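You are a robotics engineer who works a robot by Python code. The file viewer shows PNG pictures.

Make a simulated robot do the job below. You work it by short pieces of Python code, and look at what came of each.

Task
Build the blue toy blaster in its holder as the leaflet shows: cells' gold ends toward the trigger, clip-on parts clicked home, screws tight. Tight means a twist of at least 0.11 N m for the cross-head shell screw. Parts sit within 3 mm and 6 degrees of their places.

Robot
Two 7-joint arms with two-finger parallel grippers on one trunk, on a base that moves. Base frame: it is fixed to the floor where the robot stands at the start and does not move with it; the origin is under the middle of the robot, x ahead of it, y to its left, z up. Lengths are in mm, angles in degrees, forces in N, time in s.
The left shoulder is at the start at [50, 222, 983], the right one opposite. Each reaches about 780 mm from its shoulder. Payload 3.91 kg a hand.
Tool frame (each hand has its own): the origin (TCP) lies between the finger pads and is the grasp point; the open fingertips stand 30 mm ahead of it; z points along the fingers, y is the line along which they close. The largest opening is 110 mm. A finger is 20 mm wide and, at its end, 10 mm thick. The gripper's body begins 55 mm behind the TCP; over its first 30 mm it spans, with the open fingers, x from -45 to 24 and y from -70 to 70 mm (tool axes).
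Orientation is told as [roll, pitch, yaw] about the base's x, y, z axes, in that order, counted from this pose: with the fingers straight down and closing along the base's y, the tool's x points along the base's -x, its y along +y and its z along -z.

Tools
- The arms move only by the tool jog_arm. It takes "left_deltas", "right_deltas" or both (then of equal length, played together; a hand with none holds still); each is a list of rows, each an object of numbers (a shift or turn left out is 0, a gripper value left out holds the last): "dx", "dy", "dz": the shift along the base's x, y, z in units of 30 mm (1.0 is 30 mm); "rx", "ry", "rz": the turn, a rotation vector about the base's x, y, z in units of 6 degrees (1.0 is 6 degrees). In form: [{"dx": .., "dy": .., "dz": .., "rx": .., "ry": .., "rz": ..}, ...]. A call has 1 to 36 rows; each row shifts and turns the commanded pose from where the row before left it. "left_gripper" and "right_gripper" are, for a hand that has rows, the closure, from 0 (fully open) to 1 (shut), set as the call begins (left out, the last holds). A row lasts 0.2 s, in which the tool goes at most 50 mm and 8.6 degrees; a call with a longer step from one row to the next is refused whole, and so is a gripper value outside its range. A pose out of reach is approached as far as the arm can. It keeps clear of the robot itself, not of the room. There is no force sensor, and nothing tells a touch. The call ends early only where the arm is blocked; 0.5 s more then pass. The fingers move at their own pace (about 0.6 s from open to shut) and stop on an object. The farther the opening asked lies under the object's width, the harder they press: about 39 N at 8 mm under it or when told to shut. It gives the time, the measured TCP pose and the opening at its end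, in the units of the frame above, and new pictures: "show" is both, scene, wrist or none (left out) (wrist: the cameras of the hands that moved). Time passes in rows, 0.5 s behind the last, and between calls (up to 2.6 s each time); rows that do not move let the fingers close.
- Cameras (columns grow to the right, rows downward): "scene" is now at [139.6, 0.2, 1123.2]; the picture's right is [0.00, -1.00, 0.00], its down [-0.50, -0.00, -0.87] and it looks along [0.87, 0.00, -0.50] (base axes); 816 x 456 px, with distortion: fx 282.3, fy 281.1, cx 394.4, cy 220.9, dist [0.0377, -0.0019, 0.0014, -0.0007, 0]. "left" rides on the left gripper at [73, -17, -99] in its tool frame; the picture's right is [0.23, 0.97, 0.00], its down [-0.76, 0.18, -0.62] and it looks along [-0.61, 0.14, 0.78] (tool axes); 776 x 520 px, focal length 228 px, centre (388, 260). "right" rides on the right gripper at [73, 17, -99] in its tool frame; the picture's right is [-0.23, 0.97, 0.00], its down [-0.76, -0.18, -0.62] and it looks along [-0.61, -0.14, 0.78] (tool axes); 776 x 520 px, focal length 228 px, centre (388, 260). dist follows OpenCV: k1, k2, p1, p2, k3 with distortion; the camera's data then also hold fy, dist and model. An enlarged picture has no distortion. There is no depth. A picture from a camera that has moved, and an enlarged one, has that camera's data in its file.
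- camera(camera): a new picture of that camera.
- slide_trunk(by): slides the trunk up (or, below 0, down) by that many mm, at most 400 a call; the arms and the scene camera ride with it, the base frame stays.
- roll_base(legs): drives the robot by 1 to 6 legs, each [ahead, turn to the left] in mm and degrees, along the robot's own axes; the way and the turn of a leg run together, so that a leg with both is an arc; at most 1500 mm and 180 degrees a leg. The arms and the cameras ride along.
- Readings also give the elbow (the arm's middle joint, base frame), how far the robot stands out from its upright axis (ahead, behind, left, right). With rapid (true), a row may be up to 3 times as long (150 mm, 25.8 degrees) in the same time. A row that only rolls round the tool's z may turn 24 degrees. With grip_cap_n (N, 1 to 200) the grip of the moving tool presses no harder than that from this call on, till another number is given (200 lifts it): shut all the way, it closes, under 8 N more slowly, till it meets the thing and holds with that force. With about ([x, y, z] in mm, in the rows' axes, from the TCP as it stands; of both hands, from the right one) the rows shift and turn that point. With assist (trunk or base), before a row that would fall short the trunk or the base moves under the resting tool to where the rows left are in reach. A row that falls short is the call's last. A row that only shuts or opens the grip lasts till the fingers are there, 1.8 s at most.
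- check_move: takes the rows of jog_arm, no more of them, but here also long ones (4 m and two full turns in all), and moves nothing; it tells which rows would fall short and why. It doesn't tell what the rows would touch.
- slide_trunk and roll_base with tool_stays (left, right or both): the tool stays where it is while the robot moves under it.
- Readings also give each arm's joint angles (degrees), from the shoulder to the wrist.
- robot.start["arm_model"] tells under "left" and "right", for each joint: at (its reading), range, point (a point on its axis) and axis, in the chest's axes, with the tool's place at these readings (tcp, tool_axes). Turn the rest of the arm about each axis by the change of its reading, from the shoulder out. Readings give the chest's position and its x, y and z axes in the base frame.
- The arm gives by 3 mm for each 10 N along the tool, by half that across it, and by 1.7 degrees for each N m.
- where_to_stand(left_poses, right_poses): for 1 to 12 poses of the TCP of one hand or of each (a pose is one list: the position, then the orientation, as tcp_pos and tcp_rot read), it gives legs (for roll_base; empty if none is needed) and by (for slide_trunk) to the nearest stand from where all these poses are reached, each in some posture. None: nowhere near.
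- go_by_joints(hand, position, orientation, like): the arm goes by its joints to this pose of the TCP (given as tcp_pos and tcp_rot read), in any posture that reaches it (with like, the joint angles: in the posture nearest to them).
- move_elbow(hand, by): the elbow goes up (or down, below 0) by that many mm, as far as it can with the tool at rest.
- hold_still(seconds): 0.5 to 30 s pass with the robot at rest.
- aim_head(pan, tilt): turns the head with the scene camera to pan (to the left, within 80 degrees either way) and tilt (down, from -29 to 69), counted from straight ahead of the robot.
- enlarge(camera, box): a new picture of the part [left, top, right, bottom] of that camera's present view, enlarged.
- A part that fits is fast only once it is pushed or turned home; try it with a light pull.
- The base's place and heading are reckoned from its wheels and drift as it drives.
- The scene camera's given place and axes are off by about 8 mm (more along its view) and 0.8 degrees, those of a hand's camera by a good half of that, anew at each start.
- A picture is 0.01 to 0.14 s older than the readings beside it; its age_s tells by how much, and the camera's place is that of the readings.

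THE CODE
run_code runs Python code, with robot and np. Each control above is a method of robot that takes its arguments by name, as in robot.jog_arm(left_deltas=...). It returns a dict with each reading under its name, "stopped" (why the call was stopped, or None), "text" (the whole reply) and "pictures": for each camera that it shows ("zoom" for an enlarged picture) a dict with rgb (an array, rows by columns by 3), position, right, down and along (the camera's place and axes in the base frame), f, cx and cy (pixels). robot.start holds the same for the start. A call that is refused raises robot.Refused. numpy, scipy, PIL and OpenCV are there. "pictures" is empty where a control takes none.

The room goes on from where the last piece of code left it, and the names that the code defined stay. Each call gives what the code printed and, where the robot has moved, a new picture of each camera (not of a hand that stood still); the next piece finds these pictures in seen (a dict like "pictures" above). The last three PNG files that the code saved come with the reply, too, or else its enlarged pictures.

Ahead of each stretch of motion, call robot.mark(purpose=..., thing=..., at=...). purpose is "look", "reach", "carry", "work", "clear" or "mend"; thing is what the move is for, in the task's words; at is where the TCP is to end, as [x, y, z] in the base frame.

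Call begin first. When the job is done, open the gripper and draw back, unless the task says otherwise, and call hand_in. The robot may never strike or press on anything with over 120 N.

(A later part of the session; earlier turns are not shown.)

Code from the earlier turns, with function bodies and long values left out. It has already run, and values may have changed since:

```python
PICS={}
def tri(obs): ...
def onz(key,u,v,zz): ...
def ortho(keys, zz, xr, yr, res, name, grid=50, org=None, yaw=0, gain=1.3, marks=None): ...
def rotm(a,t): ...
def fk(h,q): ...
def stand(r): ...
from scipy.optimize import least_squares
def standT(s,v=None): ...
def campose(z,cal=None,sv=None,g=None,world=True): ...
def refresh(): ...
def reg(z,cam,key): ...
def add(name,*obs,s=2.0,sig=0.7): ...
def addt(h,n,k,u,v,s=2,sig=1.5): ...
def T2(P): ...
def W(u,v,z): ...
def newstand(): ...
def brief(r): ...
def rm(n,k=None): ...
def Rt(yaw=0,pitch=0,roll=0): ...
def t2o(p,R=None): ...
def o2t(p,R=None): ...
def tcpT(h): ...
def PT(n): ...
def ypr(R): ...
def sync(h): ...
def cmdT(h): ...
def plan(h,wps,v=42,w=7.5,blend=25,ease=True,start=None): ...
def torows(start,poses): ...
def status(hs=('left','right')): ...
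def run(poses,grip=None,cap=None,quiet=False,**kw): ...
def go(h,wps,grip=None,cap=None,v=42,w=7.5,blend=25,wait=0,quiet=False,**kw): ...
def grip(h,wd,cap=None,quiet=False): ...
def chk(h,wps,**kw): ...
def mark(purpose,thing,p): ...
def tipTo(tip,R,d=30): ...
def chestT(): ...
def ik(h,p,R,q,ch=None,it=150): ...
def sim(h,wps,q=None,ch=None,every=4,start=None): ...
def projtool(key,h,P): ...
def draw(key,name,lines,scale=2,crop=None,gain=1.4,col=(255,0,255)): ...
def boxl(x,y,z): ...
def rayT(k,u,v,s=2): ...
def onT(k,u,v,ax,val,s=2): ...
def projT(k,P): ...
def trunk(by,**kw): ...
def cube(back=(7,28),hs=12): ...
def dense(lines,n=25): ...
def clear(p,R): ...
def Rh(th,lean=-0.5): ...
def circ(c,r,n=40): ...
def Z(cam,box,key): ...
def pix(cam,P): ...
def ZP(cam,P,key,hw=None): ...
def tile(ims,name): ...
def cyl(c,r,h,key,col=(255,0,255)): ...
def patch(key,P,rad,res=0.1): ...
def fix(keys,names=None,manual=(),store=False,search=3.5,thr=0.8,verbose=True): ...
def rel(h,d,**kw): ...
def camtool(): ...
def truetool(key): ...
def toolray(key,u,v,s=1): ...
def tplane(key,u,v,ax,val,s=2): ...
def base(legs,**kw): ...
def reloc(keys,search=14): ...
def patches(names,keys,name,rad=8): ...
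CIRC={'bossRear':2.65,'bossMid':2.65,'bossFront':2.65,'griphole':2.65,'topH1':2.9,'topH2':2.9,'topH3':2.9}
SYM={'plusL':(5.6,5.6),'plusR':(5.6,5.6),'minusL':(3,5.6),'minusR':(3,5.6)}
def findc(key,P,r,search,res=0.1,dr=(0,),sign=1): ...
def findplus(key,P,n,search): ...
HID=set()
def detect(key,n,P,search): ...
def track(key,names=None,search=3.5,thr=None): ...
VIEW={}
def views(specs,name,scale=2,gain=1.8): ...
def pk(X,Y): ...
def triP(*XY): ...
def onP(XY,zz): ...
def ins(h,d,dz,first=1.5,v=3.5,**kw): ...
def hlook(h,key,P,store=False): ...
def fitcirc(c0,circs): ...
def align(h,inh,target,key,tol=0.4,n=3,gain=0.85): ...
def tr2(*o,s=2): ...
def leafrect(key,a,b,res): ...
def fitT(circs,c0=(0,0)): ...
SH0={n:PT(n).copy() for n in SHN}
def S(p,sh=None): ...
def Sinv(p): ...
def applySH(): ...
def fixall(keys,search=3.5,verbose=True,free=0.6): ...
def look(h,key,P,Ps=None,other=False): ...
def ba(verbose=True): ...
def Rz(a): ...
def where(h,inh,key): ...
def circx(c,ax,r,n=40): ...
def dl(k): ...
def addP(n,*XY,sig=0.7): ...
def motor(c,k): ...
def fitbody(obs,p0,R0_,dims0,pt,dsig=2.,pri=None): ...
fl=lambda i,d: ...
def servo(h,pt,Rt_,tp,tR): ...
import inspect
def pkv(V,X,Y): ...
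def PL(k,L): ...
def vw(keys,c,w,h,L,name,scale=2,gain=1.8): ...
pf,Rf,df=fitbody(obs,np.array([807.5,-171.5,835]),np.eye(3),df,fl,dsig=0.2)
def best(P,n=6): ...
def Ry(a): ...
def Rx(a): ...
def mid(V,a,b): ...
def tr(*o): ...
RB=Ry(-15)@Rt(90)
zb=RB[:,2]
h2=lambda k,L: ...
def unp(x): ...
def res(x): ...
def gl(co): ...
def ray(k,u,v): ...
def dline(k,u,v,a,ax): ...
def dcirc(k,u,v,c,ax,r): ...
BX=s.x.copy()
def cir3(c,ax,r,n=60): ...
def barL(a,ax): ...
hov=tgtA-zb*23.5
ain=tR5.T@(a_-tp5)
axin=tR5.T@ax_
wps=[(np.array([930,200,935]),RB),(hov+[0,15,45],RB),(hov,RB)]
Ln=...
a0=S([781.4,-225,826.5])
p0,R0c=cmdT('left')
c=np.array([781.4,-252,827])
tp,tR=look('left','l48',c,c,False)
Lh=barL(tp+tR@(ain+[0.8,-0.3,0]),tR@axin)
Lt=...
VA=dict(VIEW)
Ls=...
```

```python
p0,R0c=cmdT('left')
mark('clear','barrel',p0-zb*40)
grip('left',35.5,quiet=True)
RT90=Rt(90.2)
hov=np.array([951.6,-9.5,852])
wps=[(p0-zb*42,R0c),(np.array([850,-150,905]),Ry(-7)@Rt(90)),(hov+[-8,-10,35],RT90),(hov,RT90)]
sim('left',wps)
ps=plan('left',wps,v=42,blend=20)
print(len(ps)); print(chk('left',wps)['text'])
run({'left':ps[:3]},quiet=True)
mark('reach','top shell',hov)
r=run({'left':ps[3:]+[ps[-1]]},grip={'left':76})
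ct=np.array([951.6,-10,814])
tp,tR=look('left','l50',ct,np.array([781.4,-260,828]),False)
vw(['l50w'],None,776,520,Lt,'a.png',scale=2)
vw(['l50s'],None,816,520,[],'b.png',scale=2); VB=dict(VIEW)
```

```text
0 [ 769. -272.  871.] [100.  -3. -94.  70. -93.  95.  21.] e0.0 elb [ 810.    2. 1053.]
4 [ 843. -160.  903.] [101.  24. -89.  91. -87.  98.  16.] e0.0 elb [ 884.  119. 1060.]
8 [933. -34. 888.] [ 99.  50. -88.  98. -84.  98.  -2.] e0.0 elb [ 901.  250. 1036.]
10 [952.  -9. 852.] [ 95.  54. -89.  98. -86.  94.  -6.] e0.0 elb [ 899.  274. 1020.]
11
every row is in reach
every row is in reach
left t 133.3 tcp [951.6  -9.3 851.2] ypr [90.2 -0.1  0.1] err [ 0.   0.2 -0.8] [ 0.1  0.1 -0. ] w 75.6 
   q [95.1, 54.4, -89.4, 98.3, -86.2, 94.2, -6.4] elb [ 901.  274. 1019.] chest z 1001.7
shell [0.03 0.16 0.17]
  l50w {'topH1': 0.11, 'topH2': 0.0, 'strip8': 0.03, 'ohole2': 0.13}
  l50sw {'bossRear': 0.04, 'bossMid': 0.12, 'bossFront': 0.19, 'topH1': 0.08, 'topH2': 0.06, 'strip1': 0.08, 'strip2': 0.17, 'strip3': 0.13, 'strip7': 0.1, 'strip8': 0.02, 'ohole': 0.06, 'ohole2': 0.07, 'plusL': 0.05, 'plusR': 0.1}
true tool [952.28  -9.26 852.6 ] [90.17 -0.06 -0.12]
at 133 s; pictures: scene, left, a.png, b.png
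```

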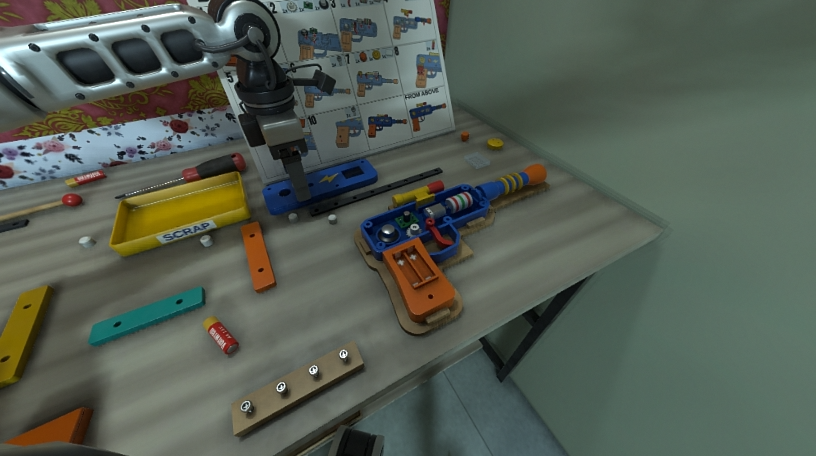

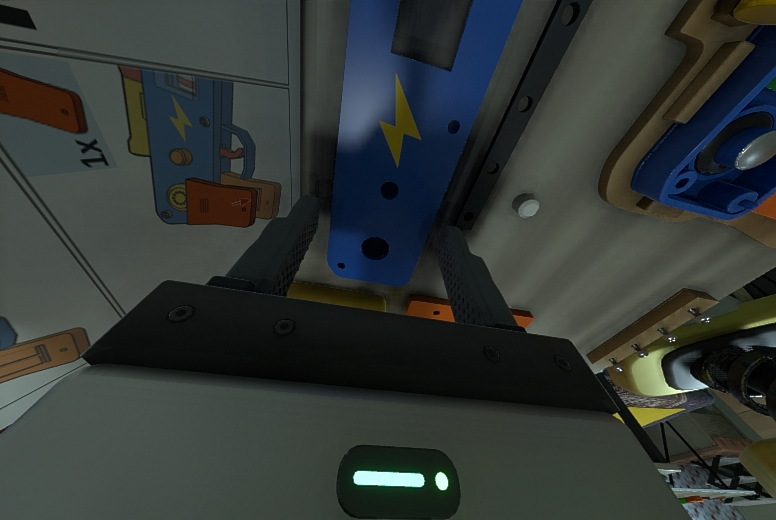

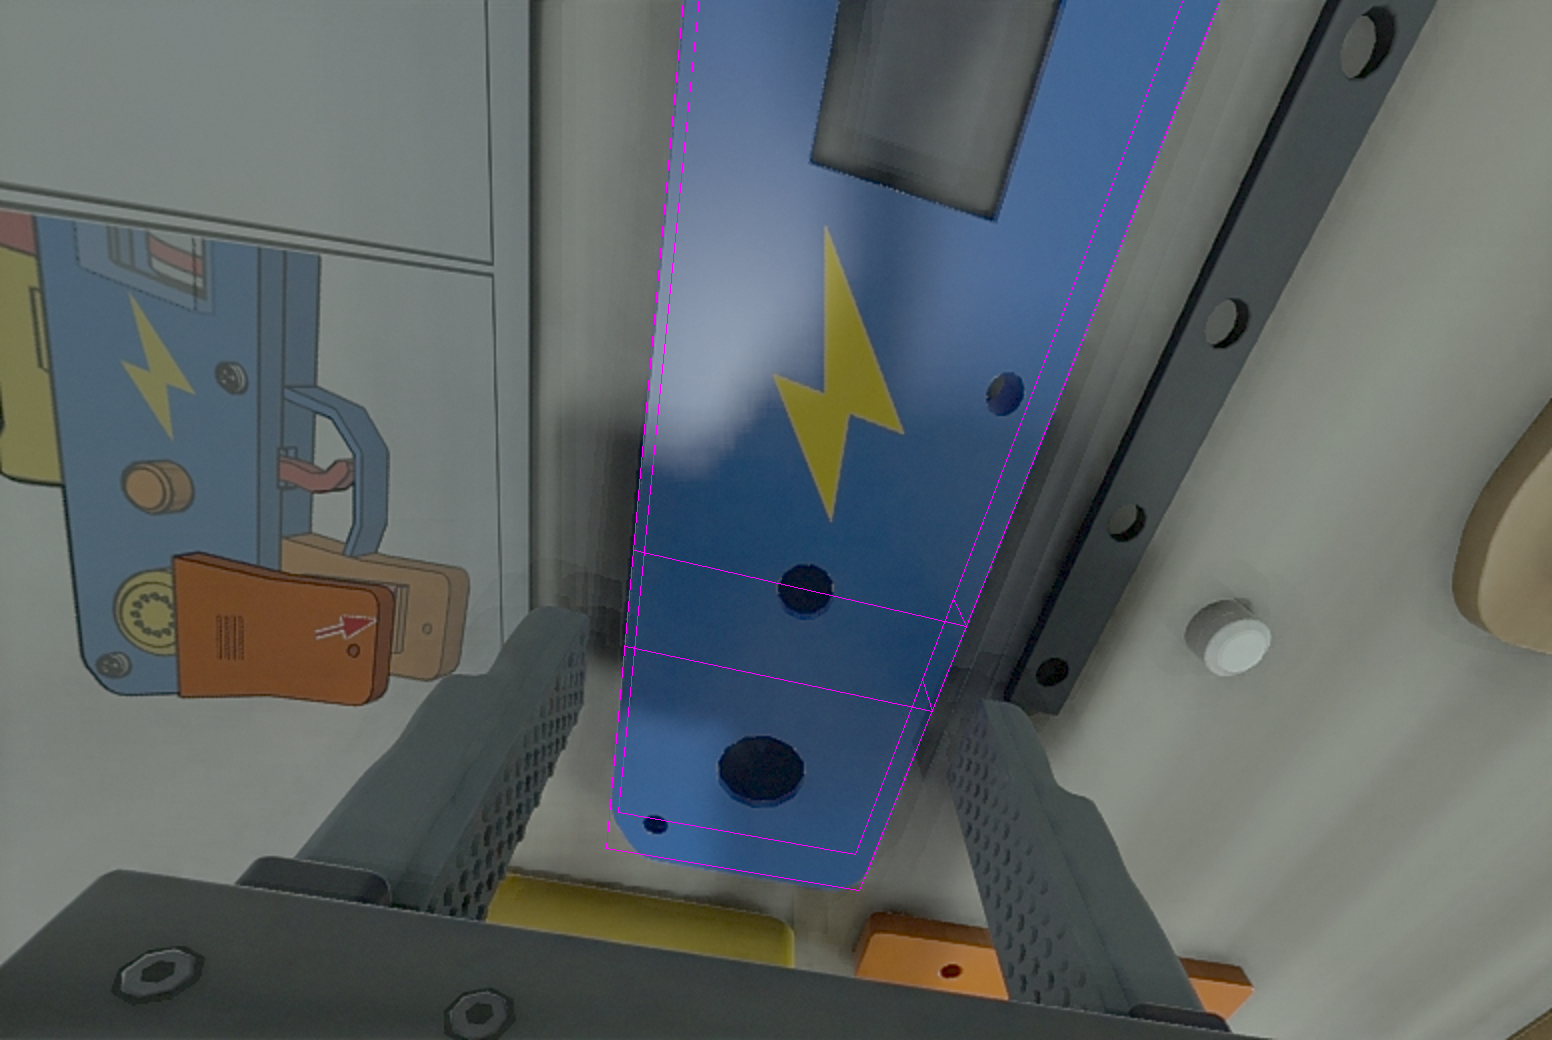

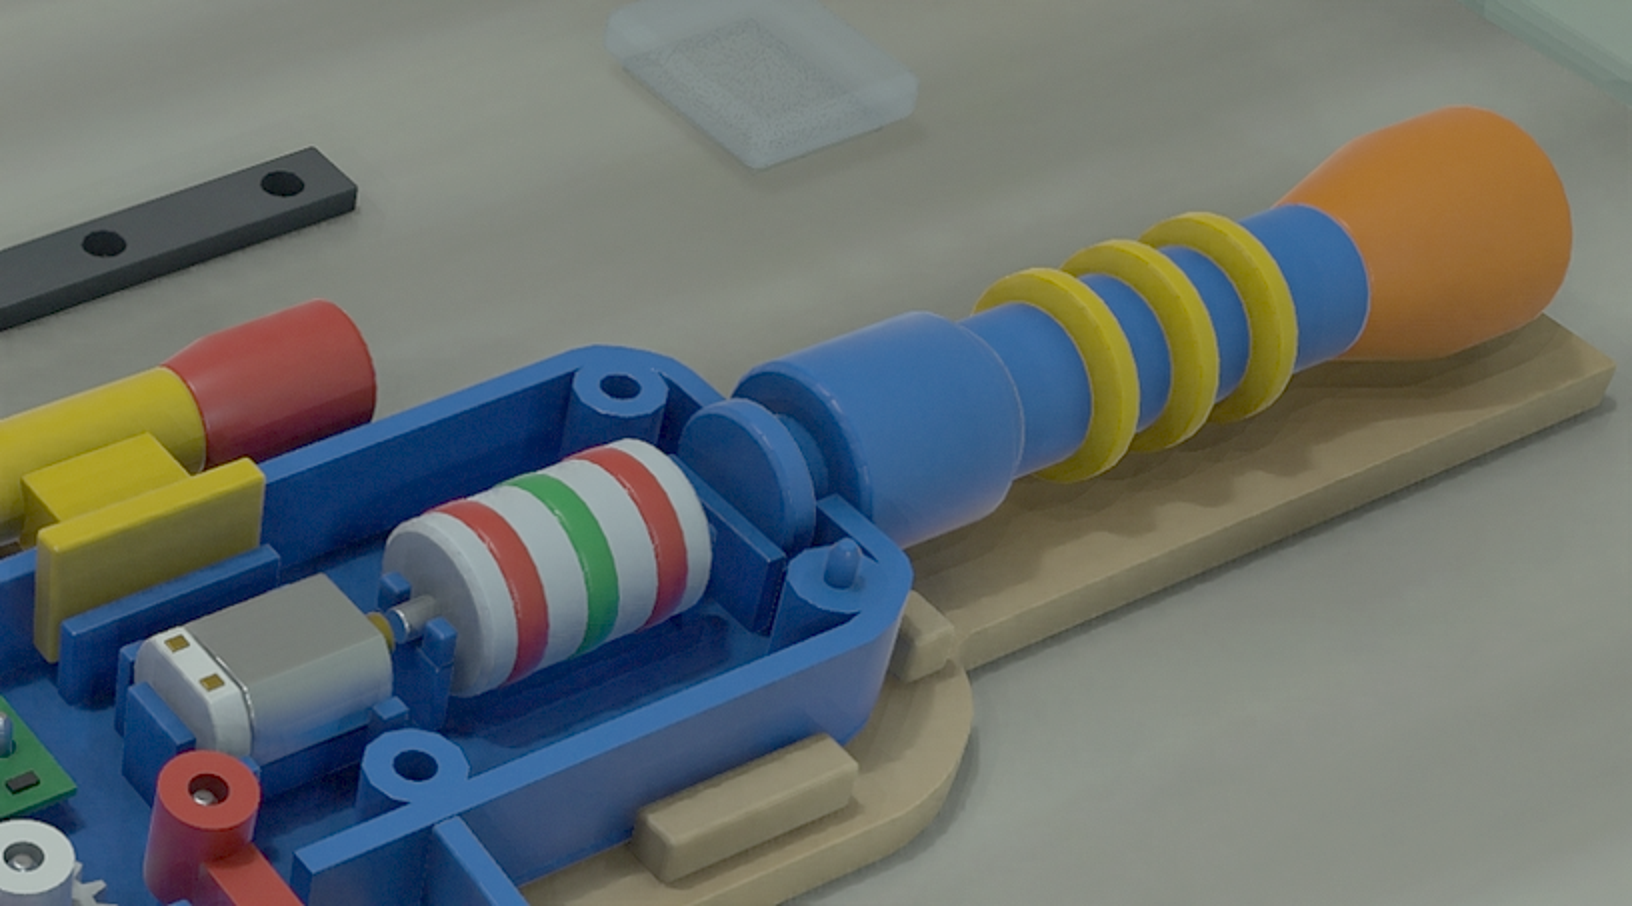

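```python
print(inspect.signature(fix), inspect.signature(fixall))
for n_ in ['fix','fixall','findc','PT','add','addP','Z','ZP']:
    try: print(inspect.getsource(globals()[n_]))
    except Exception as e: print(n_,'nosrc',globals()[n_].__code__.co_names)
print(CIRC); print(SYM.keys()); print(SH0)
Z('right',[170,20,590,310],'r50w') if False else None
```

```text
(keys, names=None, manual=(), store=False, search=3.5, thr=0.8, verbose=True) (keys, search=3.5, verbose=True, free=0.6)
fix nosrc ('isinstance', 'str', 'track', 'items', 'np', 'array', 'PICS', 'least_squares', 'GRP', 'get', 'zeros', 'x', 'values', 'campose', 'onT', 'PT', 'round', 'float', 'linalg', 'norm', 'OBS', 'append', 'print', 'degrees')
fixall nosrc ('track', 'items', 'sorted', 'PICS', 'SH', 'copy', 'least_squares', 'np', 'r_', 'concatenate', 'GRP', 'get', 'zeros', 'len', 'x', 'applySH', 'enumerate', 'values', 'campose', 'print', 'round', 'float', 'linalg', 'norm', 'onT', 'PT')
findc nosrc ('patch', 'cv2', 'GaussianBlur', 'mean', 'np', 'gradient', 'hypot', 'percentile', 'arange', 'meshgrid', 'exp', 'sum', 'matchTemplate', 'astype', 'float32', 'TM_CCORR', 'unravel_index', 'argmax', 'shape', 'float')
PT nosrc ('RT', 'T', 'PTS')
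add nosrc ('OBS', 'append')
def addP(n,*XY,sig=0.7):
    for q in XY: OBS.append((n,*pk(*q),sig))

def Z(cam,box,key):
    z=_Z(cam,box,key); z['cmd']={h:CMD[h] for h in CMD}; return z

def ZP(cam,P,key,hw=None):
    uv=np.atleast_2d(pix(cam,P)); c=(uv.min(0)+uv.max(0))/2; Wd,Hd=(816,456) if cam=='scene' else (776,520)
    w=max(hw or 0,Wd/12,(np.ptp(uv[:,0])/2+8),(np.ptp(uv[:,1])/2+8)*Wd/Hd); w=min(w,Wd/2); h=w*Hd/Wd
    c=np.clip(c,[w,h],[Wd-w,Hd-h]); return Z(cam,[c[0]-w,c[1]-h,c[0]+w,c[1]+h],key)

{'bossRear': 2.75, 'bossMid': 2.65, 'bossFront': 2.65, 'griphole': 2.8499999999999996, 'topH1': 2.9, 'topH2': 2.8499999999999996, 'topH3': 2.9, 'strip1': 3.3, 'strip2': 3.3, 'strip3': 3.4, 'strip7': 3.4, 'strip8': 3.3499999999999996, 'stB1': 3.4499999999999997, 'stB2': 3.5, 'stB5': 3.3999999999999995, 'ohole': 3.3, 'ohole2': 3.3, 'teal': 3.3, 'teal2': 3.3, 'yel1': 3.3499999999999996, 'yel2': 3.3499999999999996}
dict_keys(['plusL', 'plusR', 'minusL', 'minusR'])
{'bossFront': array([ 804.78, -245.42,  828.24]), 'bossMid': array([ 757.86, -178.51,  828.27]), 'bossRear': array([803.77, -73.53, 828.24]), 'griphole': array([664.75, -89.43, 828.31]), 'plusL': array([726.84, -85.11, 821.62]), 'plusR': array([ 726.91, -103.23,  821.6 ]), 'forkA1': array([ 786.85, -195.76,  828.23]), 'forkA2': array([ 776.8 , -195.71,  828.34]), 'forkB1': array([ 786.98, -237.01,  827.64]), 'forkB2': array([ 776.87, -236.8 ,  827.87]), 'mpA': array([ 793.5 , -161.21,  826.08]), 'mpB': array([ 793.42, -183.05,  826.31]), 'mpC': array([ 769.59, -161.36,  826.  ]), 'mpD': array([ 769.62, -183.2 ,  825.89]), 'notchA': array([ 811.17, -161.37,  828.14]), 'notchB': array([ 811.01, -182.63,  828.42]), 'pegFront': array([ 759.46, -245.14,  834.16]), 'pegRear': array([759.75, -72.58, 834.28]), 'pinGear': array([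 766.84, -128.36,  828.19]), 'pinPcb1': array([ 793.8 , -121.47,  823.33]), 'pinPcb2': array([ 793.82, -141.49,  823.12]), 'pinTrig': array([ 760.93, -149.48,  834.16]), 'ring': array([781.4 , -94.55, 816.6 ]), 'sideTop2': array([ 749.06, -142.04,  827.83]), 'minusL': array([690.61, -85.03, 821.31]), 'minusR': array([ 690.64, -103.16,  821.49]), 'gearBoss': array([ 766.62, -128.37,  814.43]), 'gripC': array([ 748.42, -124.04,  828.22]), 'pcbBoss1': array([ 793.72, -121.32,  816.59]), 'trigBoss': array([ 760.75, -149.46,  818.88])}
at 133 s; pictures: none, as the robot has not moved
```

```python
cb=np.array([790,-215,830])
tp,tR=look('left','l51',np.array([951.6,-40,814]),cb,True)
a0=S([781.4,-249.55-19.17,828.4]); ay=np.array([0,1.,0])
Lw=[np.array([S(p) for p in [[810.7,-150,828.4],[810.7,-200,828.4]]]),np.array([S(p) for p in [[765,-252.6,828.4],[798,-252.6,828.4]]]),np.array([S(p) for p in [[765,-256.3,828.4],[798,-256.3,828.4]]])]
vw(['l51o'],None,776,520,Lw,'a.png',scale=2); VA=dict(VIEW)
vw(['l51s'],None,816,520,Lw,'b.png',scale=2); VB=dict(VIEW)
```

```text
shell [0.   0.24 0.16]
  l51w {'topH1': 0.12, 'topH2': 0.03, 'strip8': 0.08, 'ohole2': 0.16}
  l51sw {'bossRear': 0.1, 'bossMid': 0.09, 'bossFront': 0.11, 'topH1': 0.15, 'topH2': 0.07, 'strip1': 0.04, 'strip2': 0.14, 'strip3': 0.12, 'strip7': 0.05, 'strip8': 0.06, 'ohole': 0.07, 'ohole2': 0.06, 'plusL': 0.04, 'plusR': 0.04}
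  l51ow {'bossRear': 0.07, 'bossMid': 0.1, 'bossFront': 0.13, 'topH3': 0.15, 'strip1': 0.04, 'strip2': 0.08, 'strip3': 0.12, 'strip7': 0.05, 'plusR': 0.13}
true tool [952.25  -9.25 852.58] [90.17 -0.05 -0.12]
at 133 s; pictures: a.png, b.png
```

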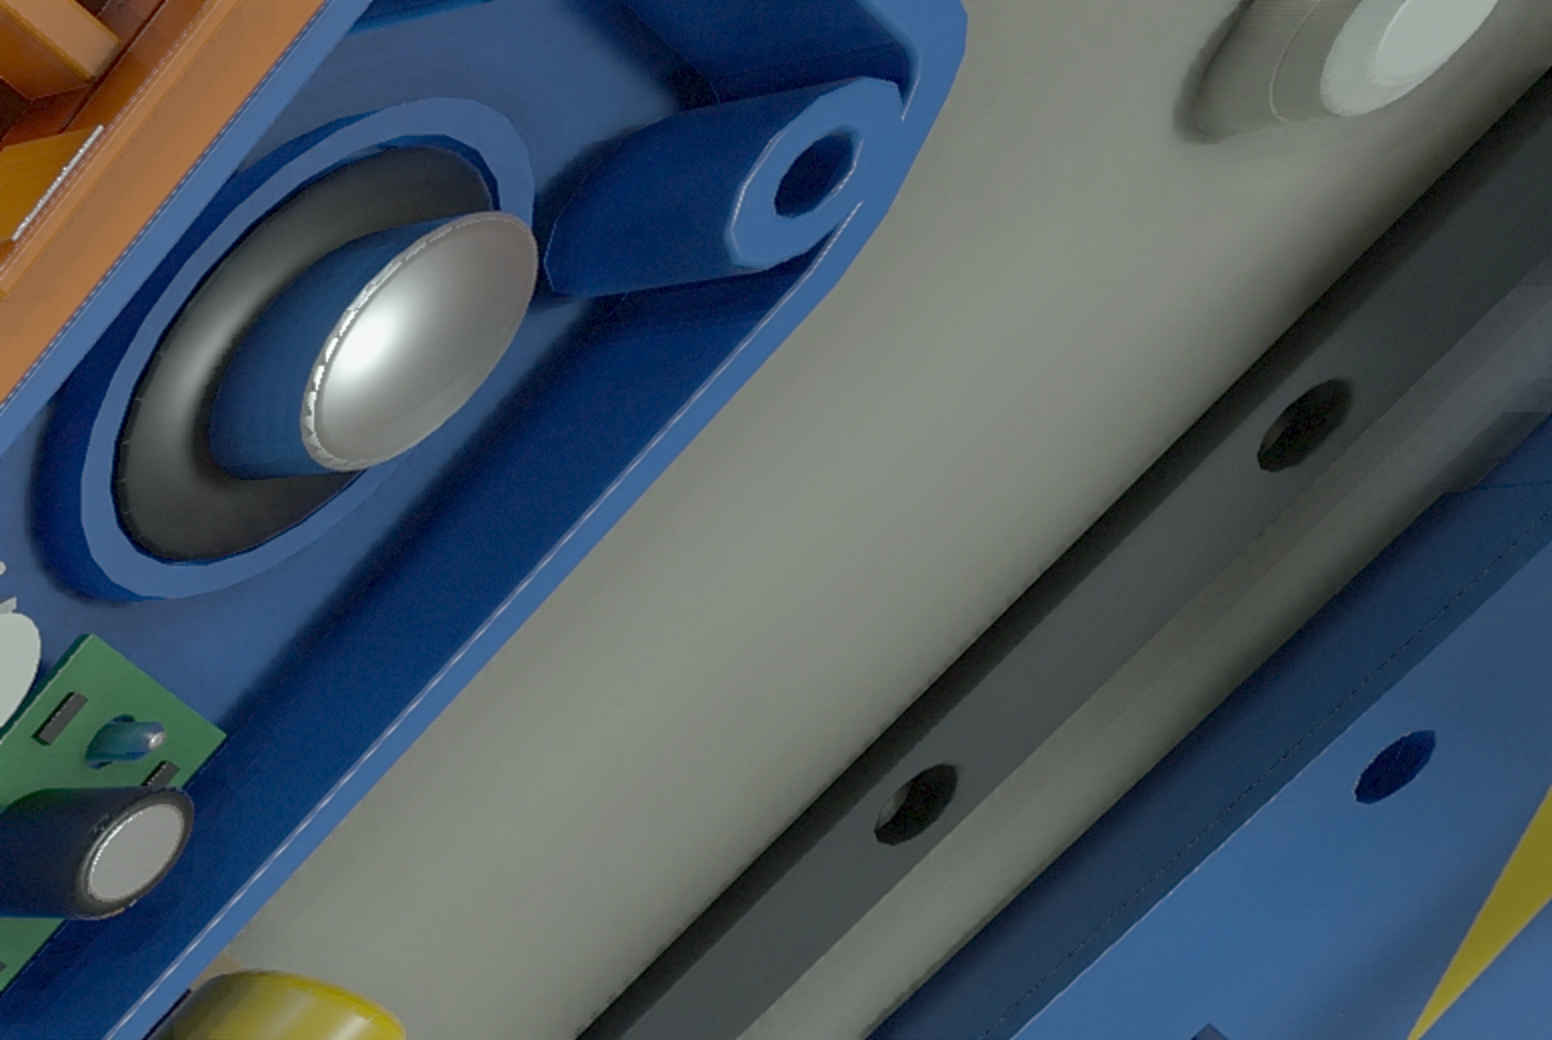

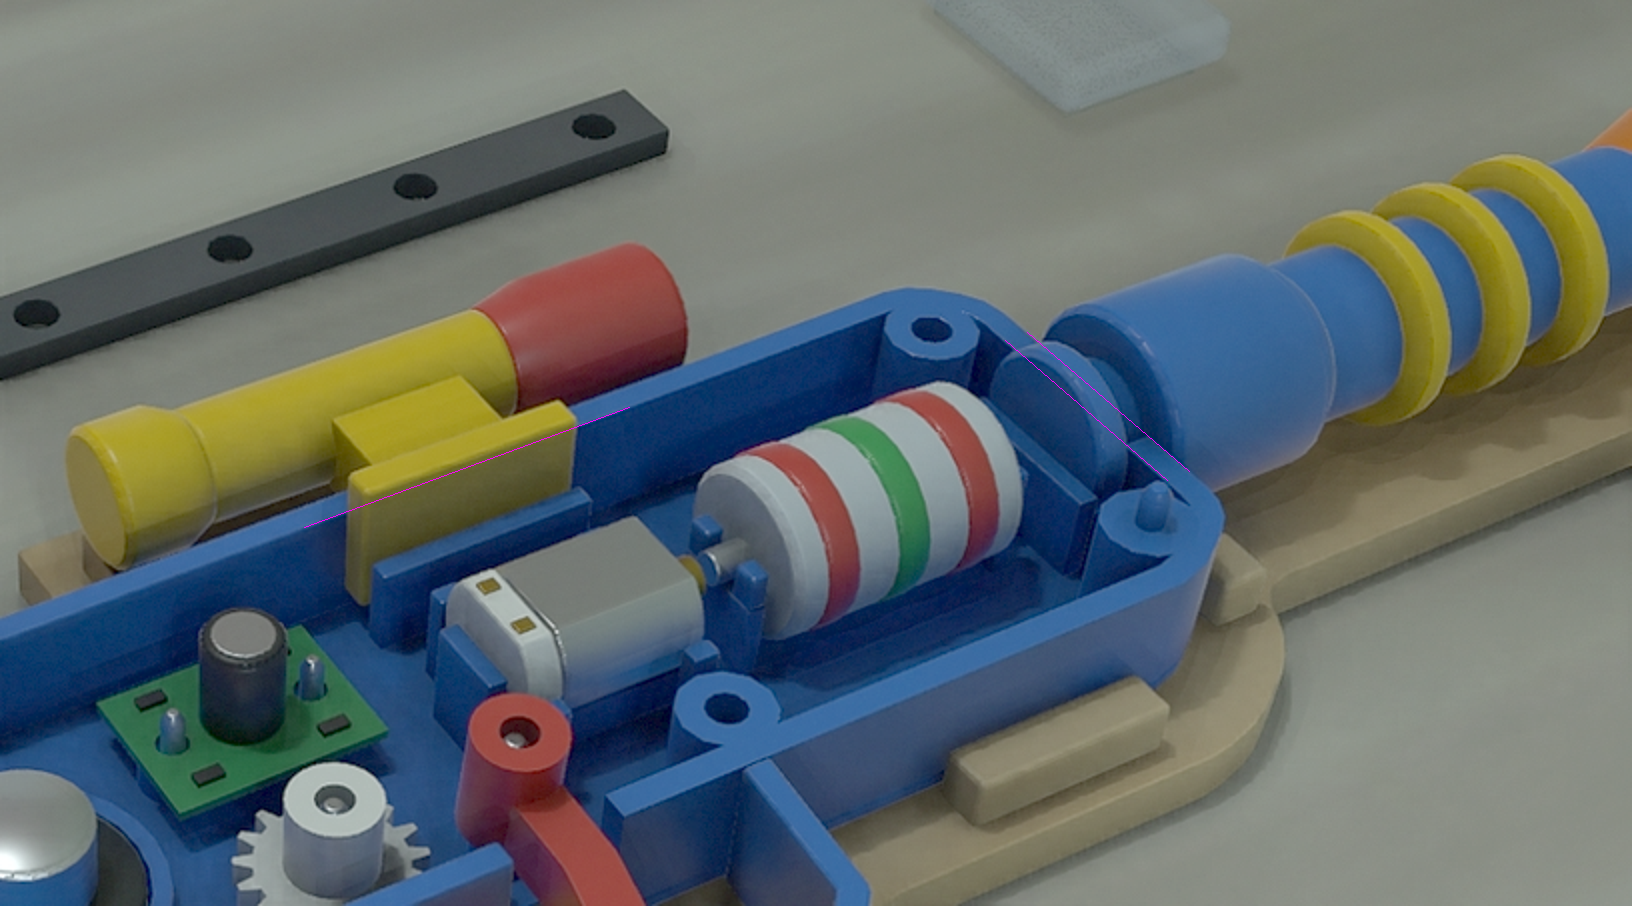

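```python
ZP('right',np.array([795,-212,832]),'r51b')
print(PICS['r51b']['grp'],PICS['l51o']['grp'],PICS['r51b']['p']-PICS['l51o']['p'])
vw(['r51b'],None,776,520,Lw,'a.png',scale=2); VA=dict(VIEW)
```

```text
('right', 133.3) ('right', 133.3) [0. 0. 0.]
at 133 s; pictures: a.png
```

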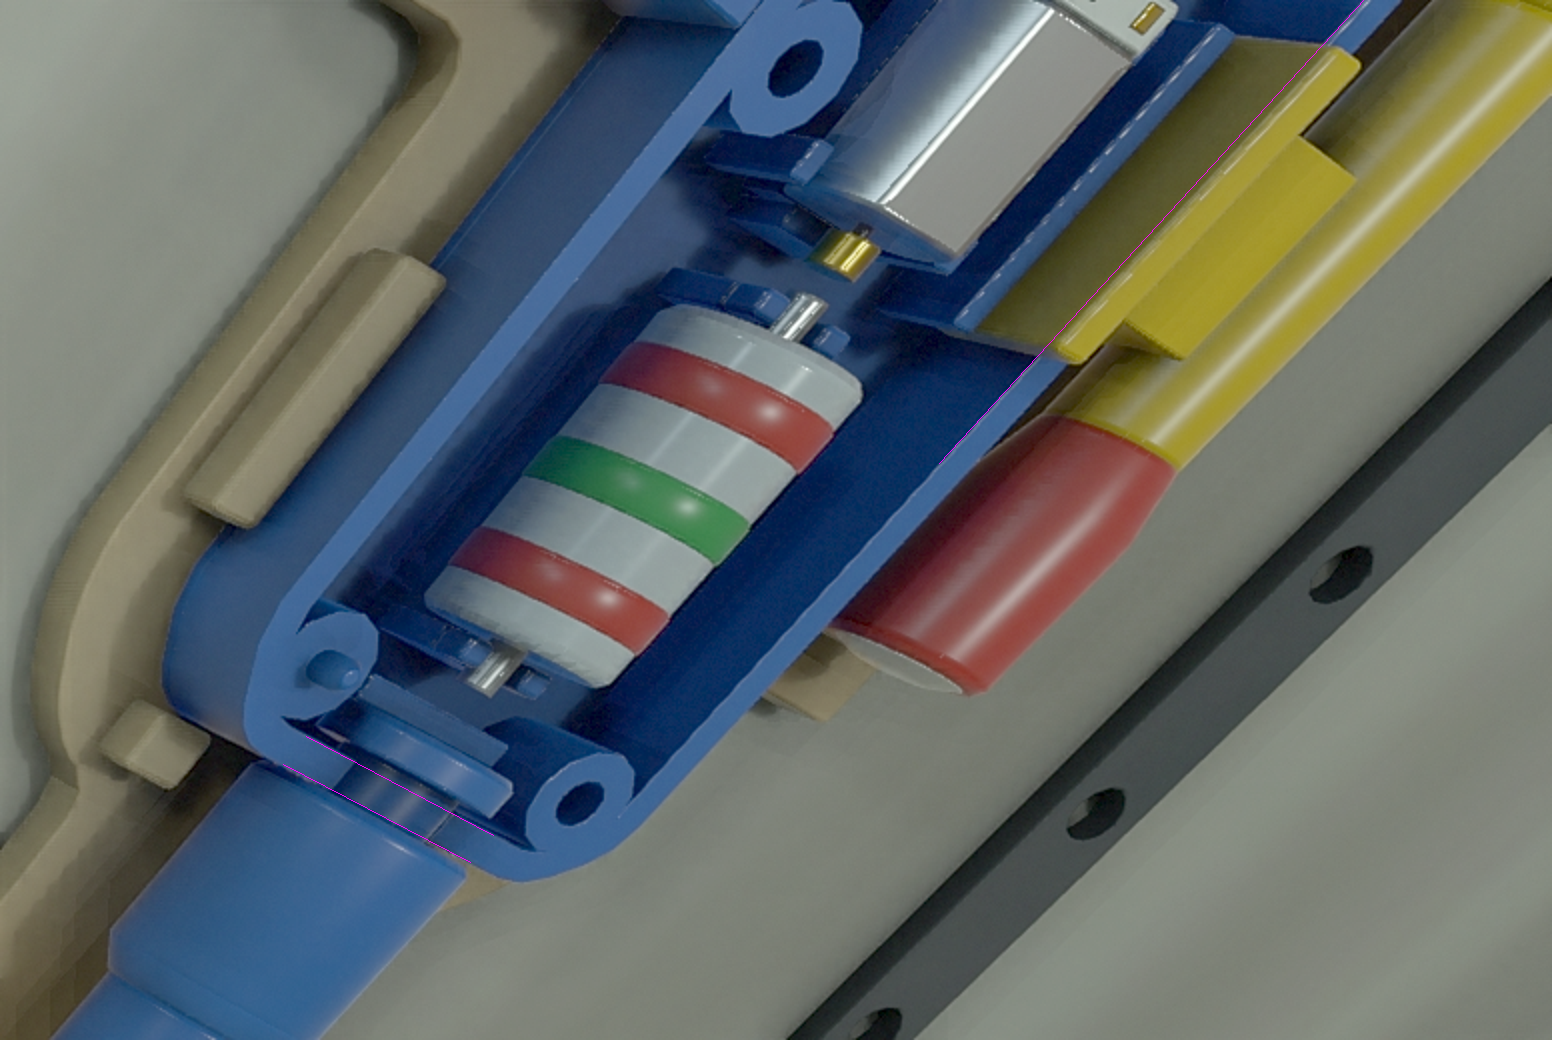

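```python
obs=[pkv(VA,1055,351)+((-1,-1,0),),pkv(VA,1078,366)+((1,-1,0),),pkv(VA,1341,44)+((-1,1,0),),pkv(VA,1364,62)+((1,1,0),),
     pkv(VB,360,490)+((-1,1,0),),pkv(VB,346,472)+((1,1,0),),pkv(VB,579,420)+((-1,-1,0),),pkv(VB,562,398)+((1,-1,0),),pkv(VB,361,607)+((-1,1,-1),)]
pf,Rf,df2=fitbody(obs,np.array([807.5,-171.5,835]),np.eye(3),df,fl,dsig=0.3)
print('wall inner',S([810.7,-172.1,828.4]))
# barrel
sb2=[pkv(VA,*q) for q in [(255,765),(180,850),(115,928),(465,880),(400,953),(335,1025)]]+[pkv(VB,*q) for q in [(1090,300),(1200,262),(1230,479),(1300,452)]]
st2=[pkv(VB,*q) for q in [(1595,150),(1615,308)]]
cf=[pkv(VA,*q) for q in [(345,737),(420,775),(495,818)]]+[pkv(VB,*q) for q in [(1075,352),(1110,400),(1126,445)]]
cr=[pkv(VA,*q) for q in [(365,712),(440,746),(510,785)]]+[pkv(VB,*q) for q in [(993,385),(1010,352)]]
cbb=[pkv(VA,*q) for q in [(262,760),(360,812),(463,870)]]+[pkv(VB,*q) for q in [(1047,330),(1070,308)]]
def resb(x):
    a=x[:3]; ax=np.array([x[3],1,x[4]]); ax/=np.linalg.norm(ax)
    return np.array([dline(*p,a,ax)-BX[4] for p in sb2]+[dline(*p,a,ax)-BX[5] for p in st2]+[dcirc(*p,a+ax*BX[6],ax,BX[7]) for p in cf]+[dcirc(*p,a+ax*BX[8],ax,BX[7]) for p in cr]+[dcirc(*p,a+ax*(BX[9]+0.3),ax,BX[4]-0.5) for p in cbb])/0.2
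s2=least_squares(resb,[781.5,-268.5,828.4,0,0],loss='soft_l1',x_scale=[1,1,1,.01,.01]); print(s2.x,np.degrees(s2.x[3:]),np.round(s2.fun,1))
print('flange front',s2.x[1]+BX[6],'rear',s2.x[1]+BX[8],'base rear',s2.x[1]+BX[9]+0.3,'wall',S([781.4,-252.6,828.4]),S([781.4,-256.3,828.4]))
```

```text
p [ 808.19 -171.51  835.28] ypr [  1.45 178.05   0.27] dims [31.98 19.33  4.38] res [-0.  -0.7  0.2  0.1  0.2  0.5  0.6  1.   1.3  1.2  0.2  0.7  0.1 -0.8 -0.3  0.6 -0.1  0.1]
wall inner [ 810.77 -171.74  828.4 ]
[ 782.4  -268.02  825.57    0.02   -0.  ] [ 1.23 -0.06] [-0.5  0.7 -0.1 -1.2 -0.1  0.6 -0.6 -1.2 -2.4 -2.7 -2.5 -1.2  0.1  0.3  2.2  1.1  2.2  0.5  1.   0.4  0.2  2.2  0.3  1.5  0.7  1.3  1.5  1.5]
flange front -250.6949571453413 rear -247.01071434310063 base rear -256.5266274338717 wall [ 781.69 -252.33  828.4 ] [ 781.71 -256.03  828.4 ]
at 133 s; pictures: none, as the robot has not moved
```

```python
def resb2(x):
    a=x[:3]; ax=np.array([x[3],1,x[4]]); ax/=np.linalg.norm(ax); k=x[5]
    return np.array([dline(*p,a,ax)-BX[4]*k for p in sb2]+[dline(*p,a,ax)-BX[5]*k for p in st2]+[dcirc(*p,a+ax*BX[6]*k,ax,BX[7]*k) for p in cf]+[dcirc(*p,a+ax*BX[8]*k,ax,BX[7]*k) for p in cr]+[dcirc(*p,a+ax*(BX[9]+0.3)*k,ax,BX[4]*k-0.5) for p in cbb])/0.2
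for z0 in (825,828.5):
    s2=least_squares(resb2,[781.5,-268.5,z0,0,0,1],loss='soft_l1',x_scale=[1,1,1,.01,.01,.01]); print(s2.x,np.degrees(s2.x[3:5]),s2.cost,np.round(s2.fun,1))
ax2=np.array([s2.x[3],1,s2.x[4]]); ax2/=np.linalg.norm(ax2)
Lb=barL(s2.x[:3],ax2)+[cir3(s2.x[:3]+ax2*d,ax2,7.9) for d in (BX[6],)]+Ln
cb=np.array([781,-262,828])
vw(['r51b','l51s'],cb,280,240,Lb,'a.png',scale=3)
```

```text
[ 782.3  -267.86  825.75    0.02   -0.      0.99] [ 1.38 -0.11] 15.075270726637765 [ 0.4  1.5  0.6 -0.8  0.4  1.2 -0.2 -0.7 -1.6 -2.  -1.7 -1.1  0.3  0.2  2.4  1.3  2.2  0.5  1.1  0.4  0.4  1.4  0.6  2.4  0.5  1.5  0.9  1.8]
[ 782.31 -267.86  825.73    0.02   -0.      0.99] [ 1.37 -0.11] 15.0780512387833 [ 0.4  1.5  0.6 -0.8  0.4  1.2 -0.2 -0.7 -1.7 -2.  -1.7 -1.1  0.3  0.2  2.4  1.2  2.2  0.6  1.1  0.4  0.4  1.4  0.6  2.4  0.5  1.5  1.   1.8]
at 133 s; pictures: a.png
```

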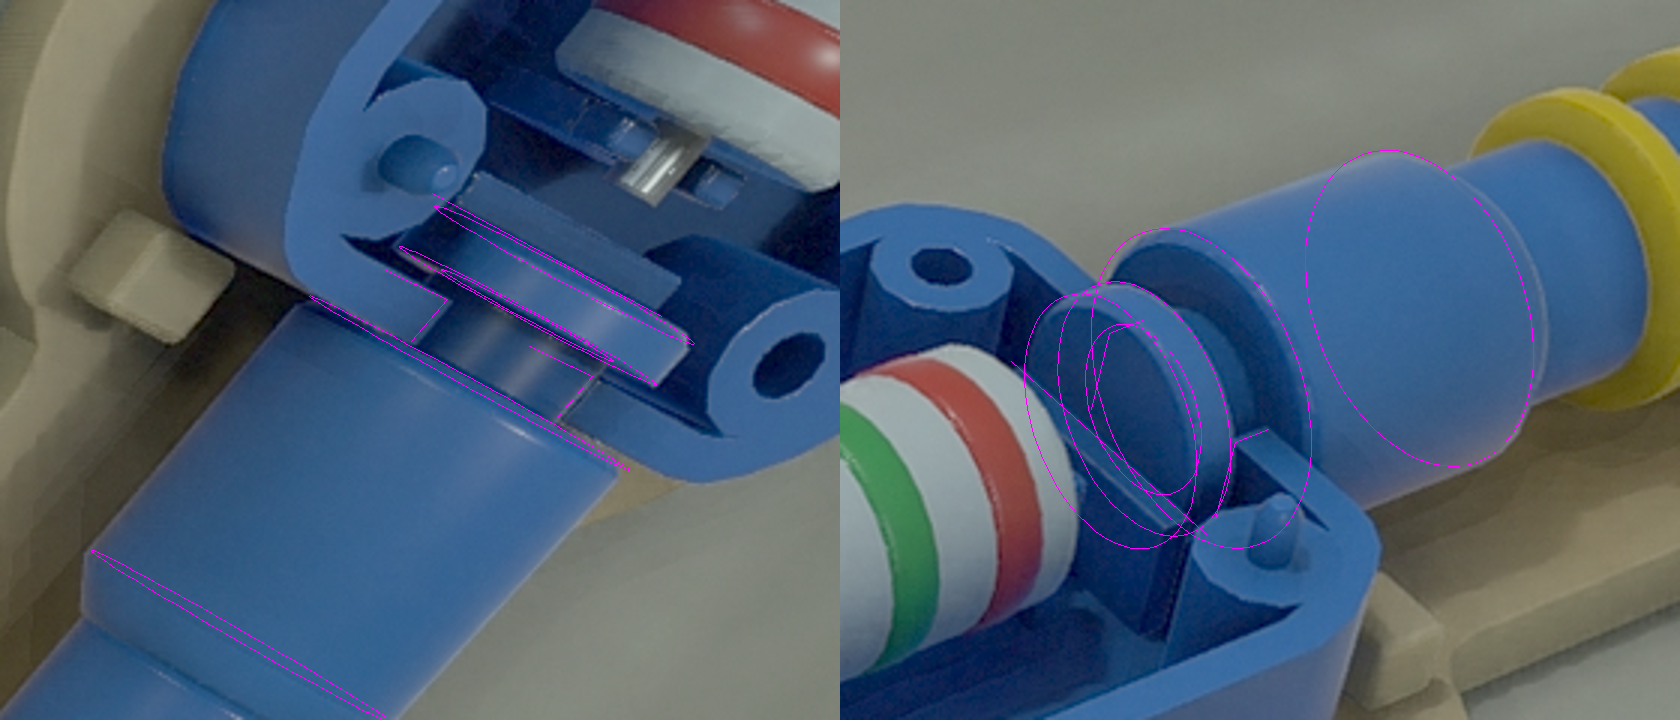

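```python
TOPH={n_:PT(n_).copy() for n_ in ['topH1','topH2','topH3']}
k='l51w'
TF={'knob':findc('l50w',np.array([951,-29.3,814.6]),5,3),'cap':findc('l50w',np.array([951,14.5,814.6]),10,3)}
print(TF)
pc_,Rc_=servo('left',[951.6,-9.3,834.3],RT90,tp,tR)
mark('reach','top shell',[951.6,-9.3,834.3])
go('left',[(pc_,Rc_)],v=9,wait=0,quiet=True)
grip('left',0,cap=35)
tp,tR=look('left','l52',np.array([951.6,-40,814]),np.array([951,-60,812]),False)
vw(['l52w'],None,776,520,Lt,'a.png',scale=2);VA=dict(VIEW)
vw(['l52s'],None,816,520,[],'b.png',scale=2); VB=dict(VIEW)
```

```text
{'knob': (0.6790946125984192, np.float64(0.8), np.float64(0.2), 5), 'cap': (0.6577490568161011, np.float64(0.6000000000000001), np.float64(1.0), 10)}
left t 135.3 tcp [951.5  -8.8 833.9] ypr [90.2 -0.1 -0. ] err [0.5 0.7 0.2] [-0.1  0.2 -0.1] w 65.5 
   q [93.1, 54.7, -90.2, 98.9, -87.8, 92.0, -6.2] elb [ 900.  278. 1011.] chest z 1001.7
shell [0.03 0.18 0.18]
  l52w {'topH1': 0.32, 'topH2': 0.12, 'strip8': 0.44}
  l52sw {'bossRear': 0.03, 'bossMid': 0.04, 'bossFront': 0.13, 'topH1': 0.64, 'topH2': 0.46, 'strip1': 0.08, 'strip2': 0.06, 'strip3': 0.05, 'strip7': 0.08, 'strip8': 0.05, 'ohole': 0.1, 'ohole2': 0.17, 'plusL': 0.03, 'plusR': 0.06}
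true tool [951.71  -8.88 833.87] [90.06 -0.06 -0.13]
at 135 s; pictures: scene, left, a.png, b.png
```

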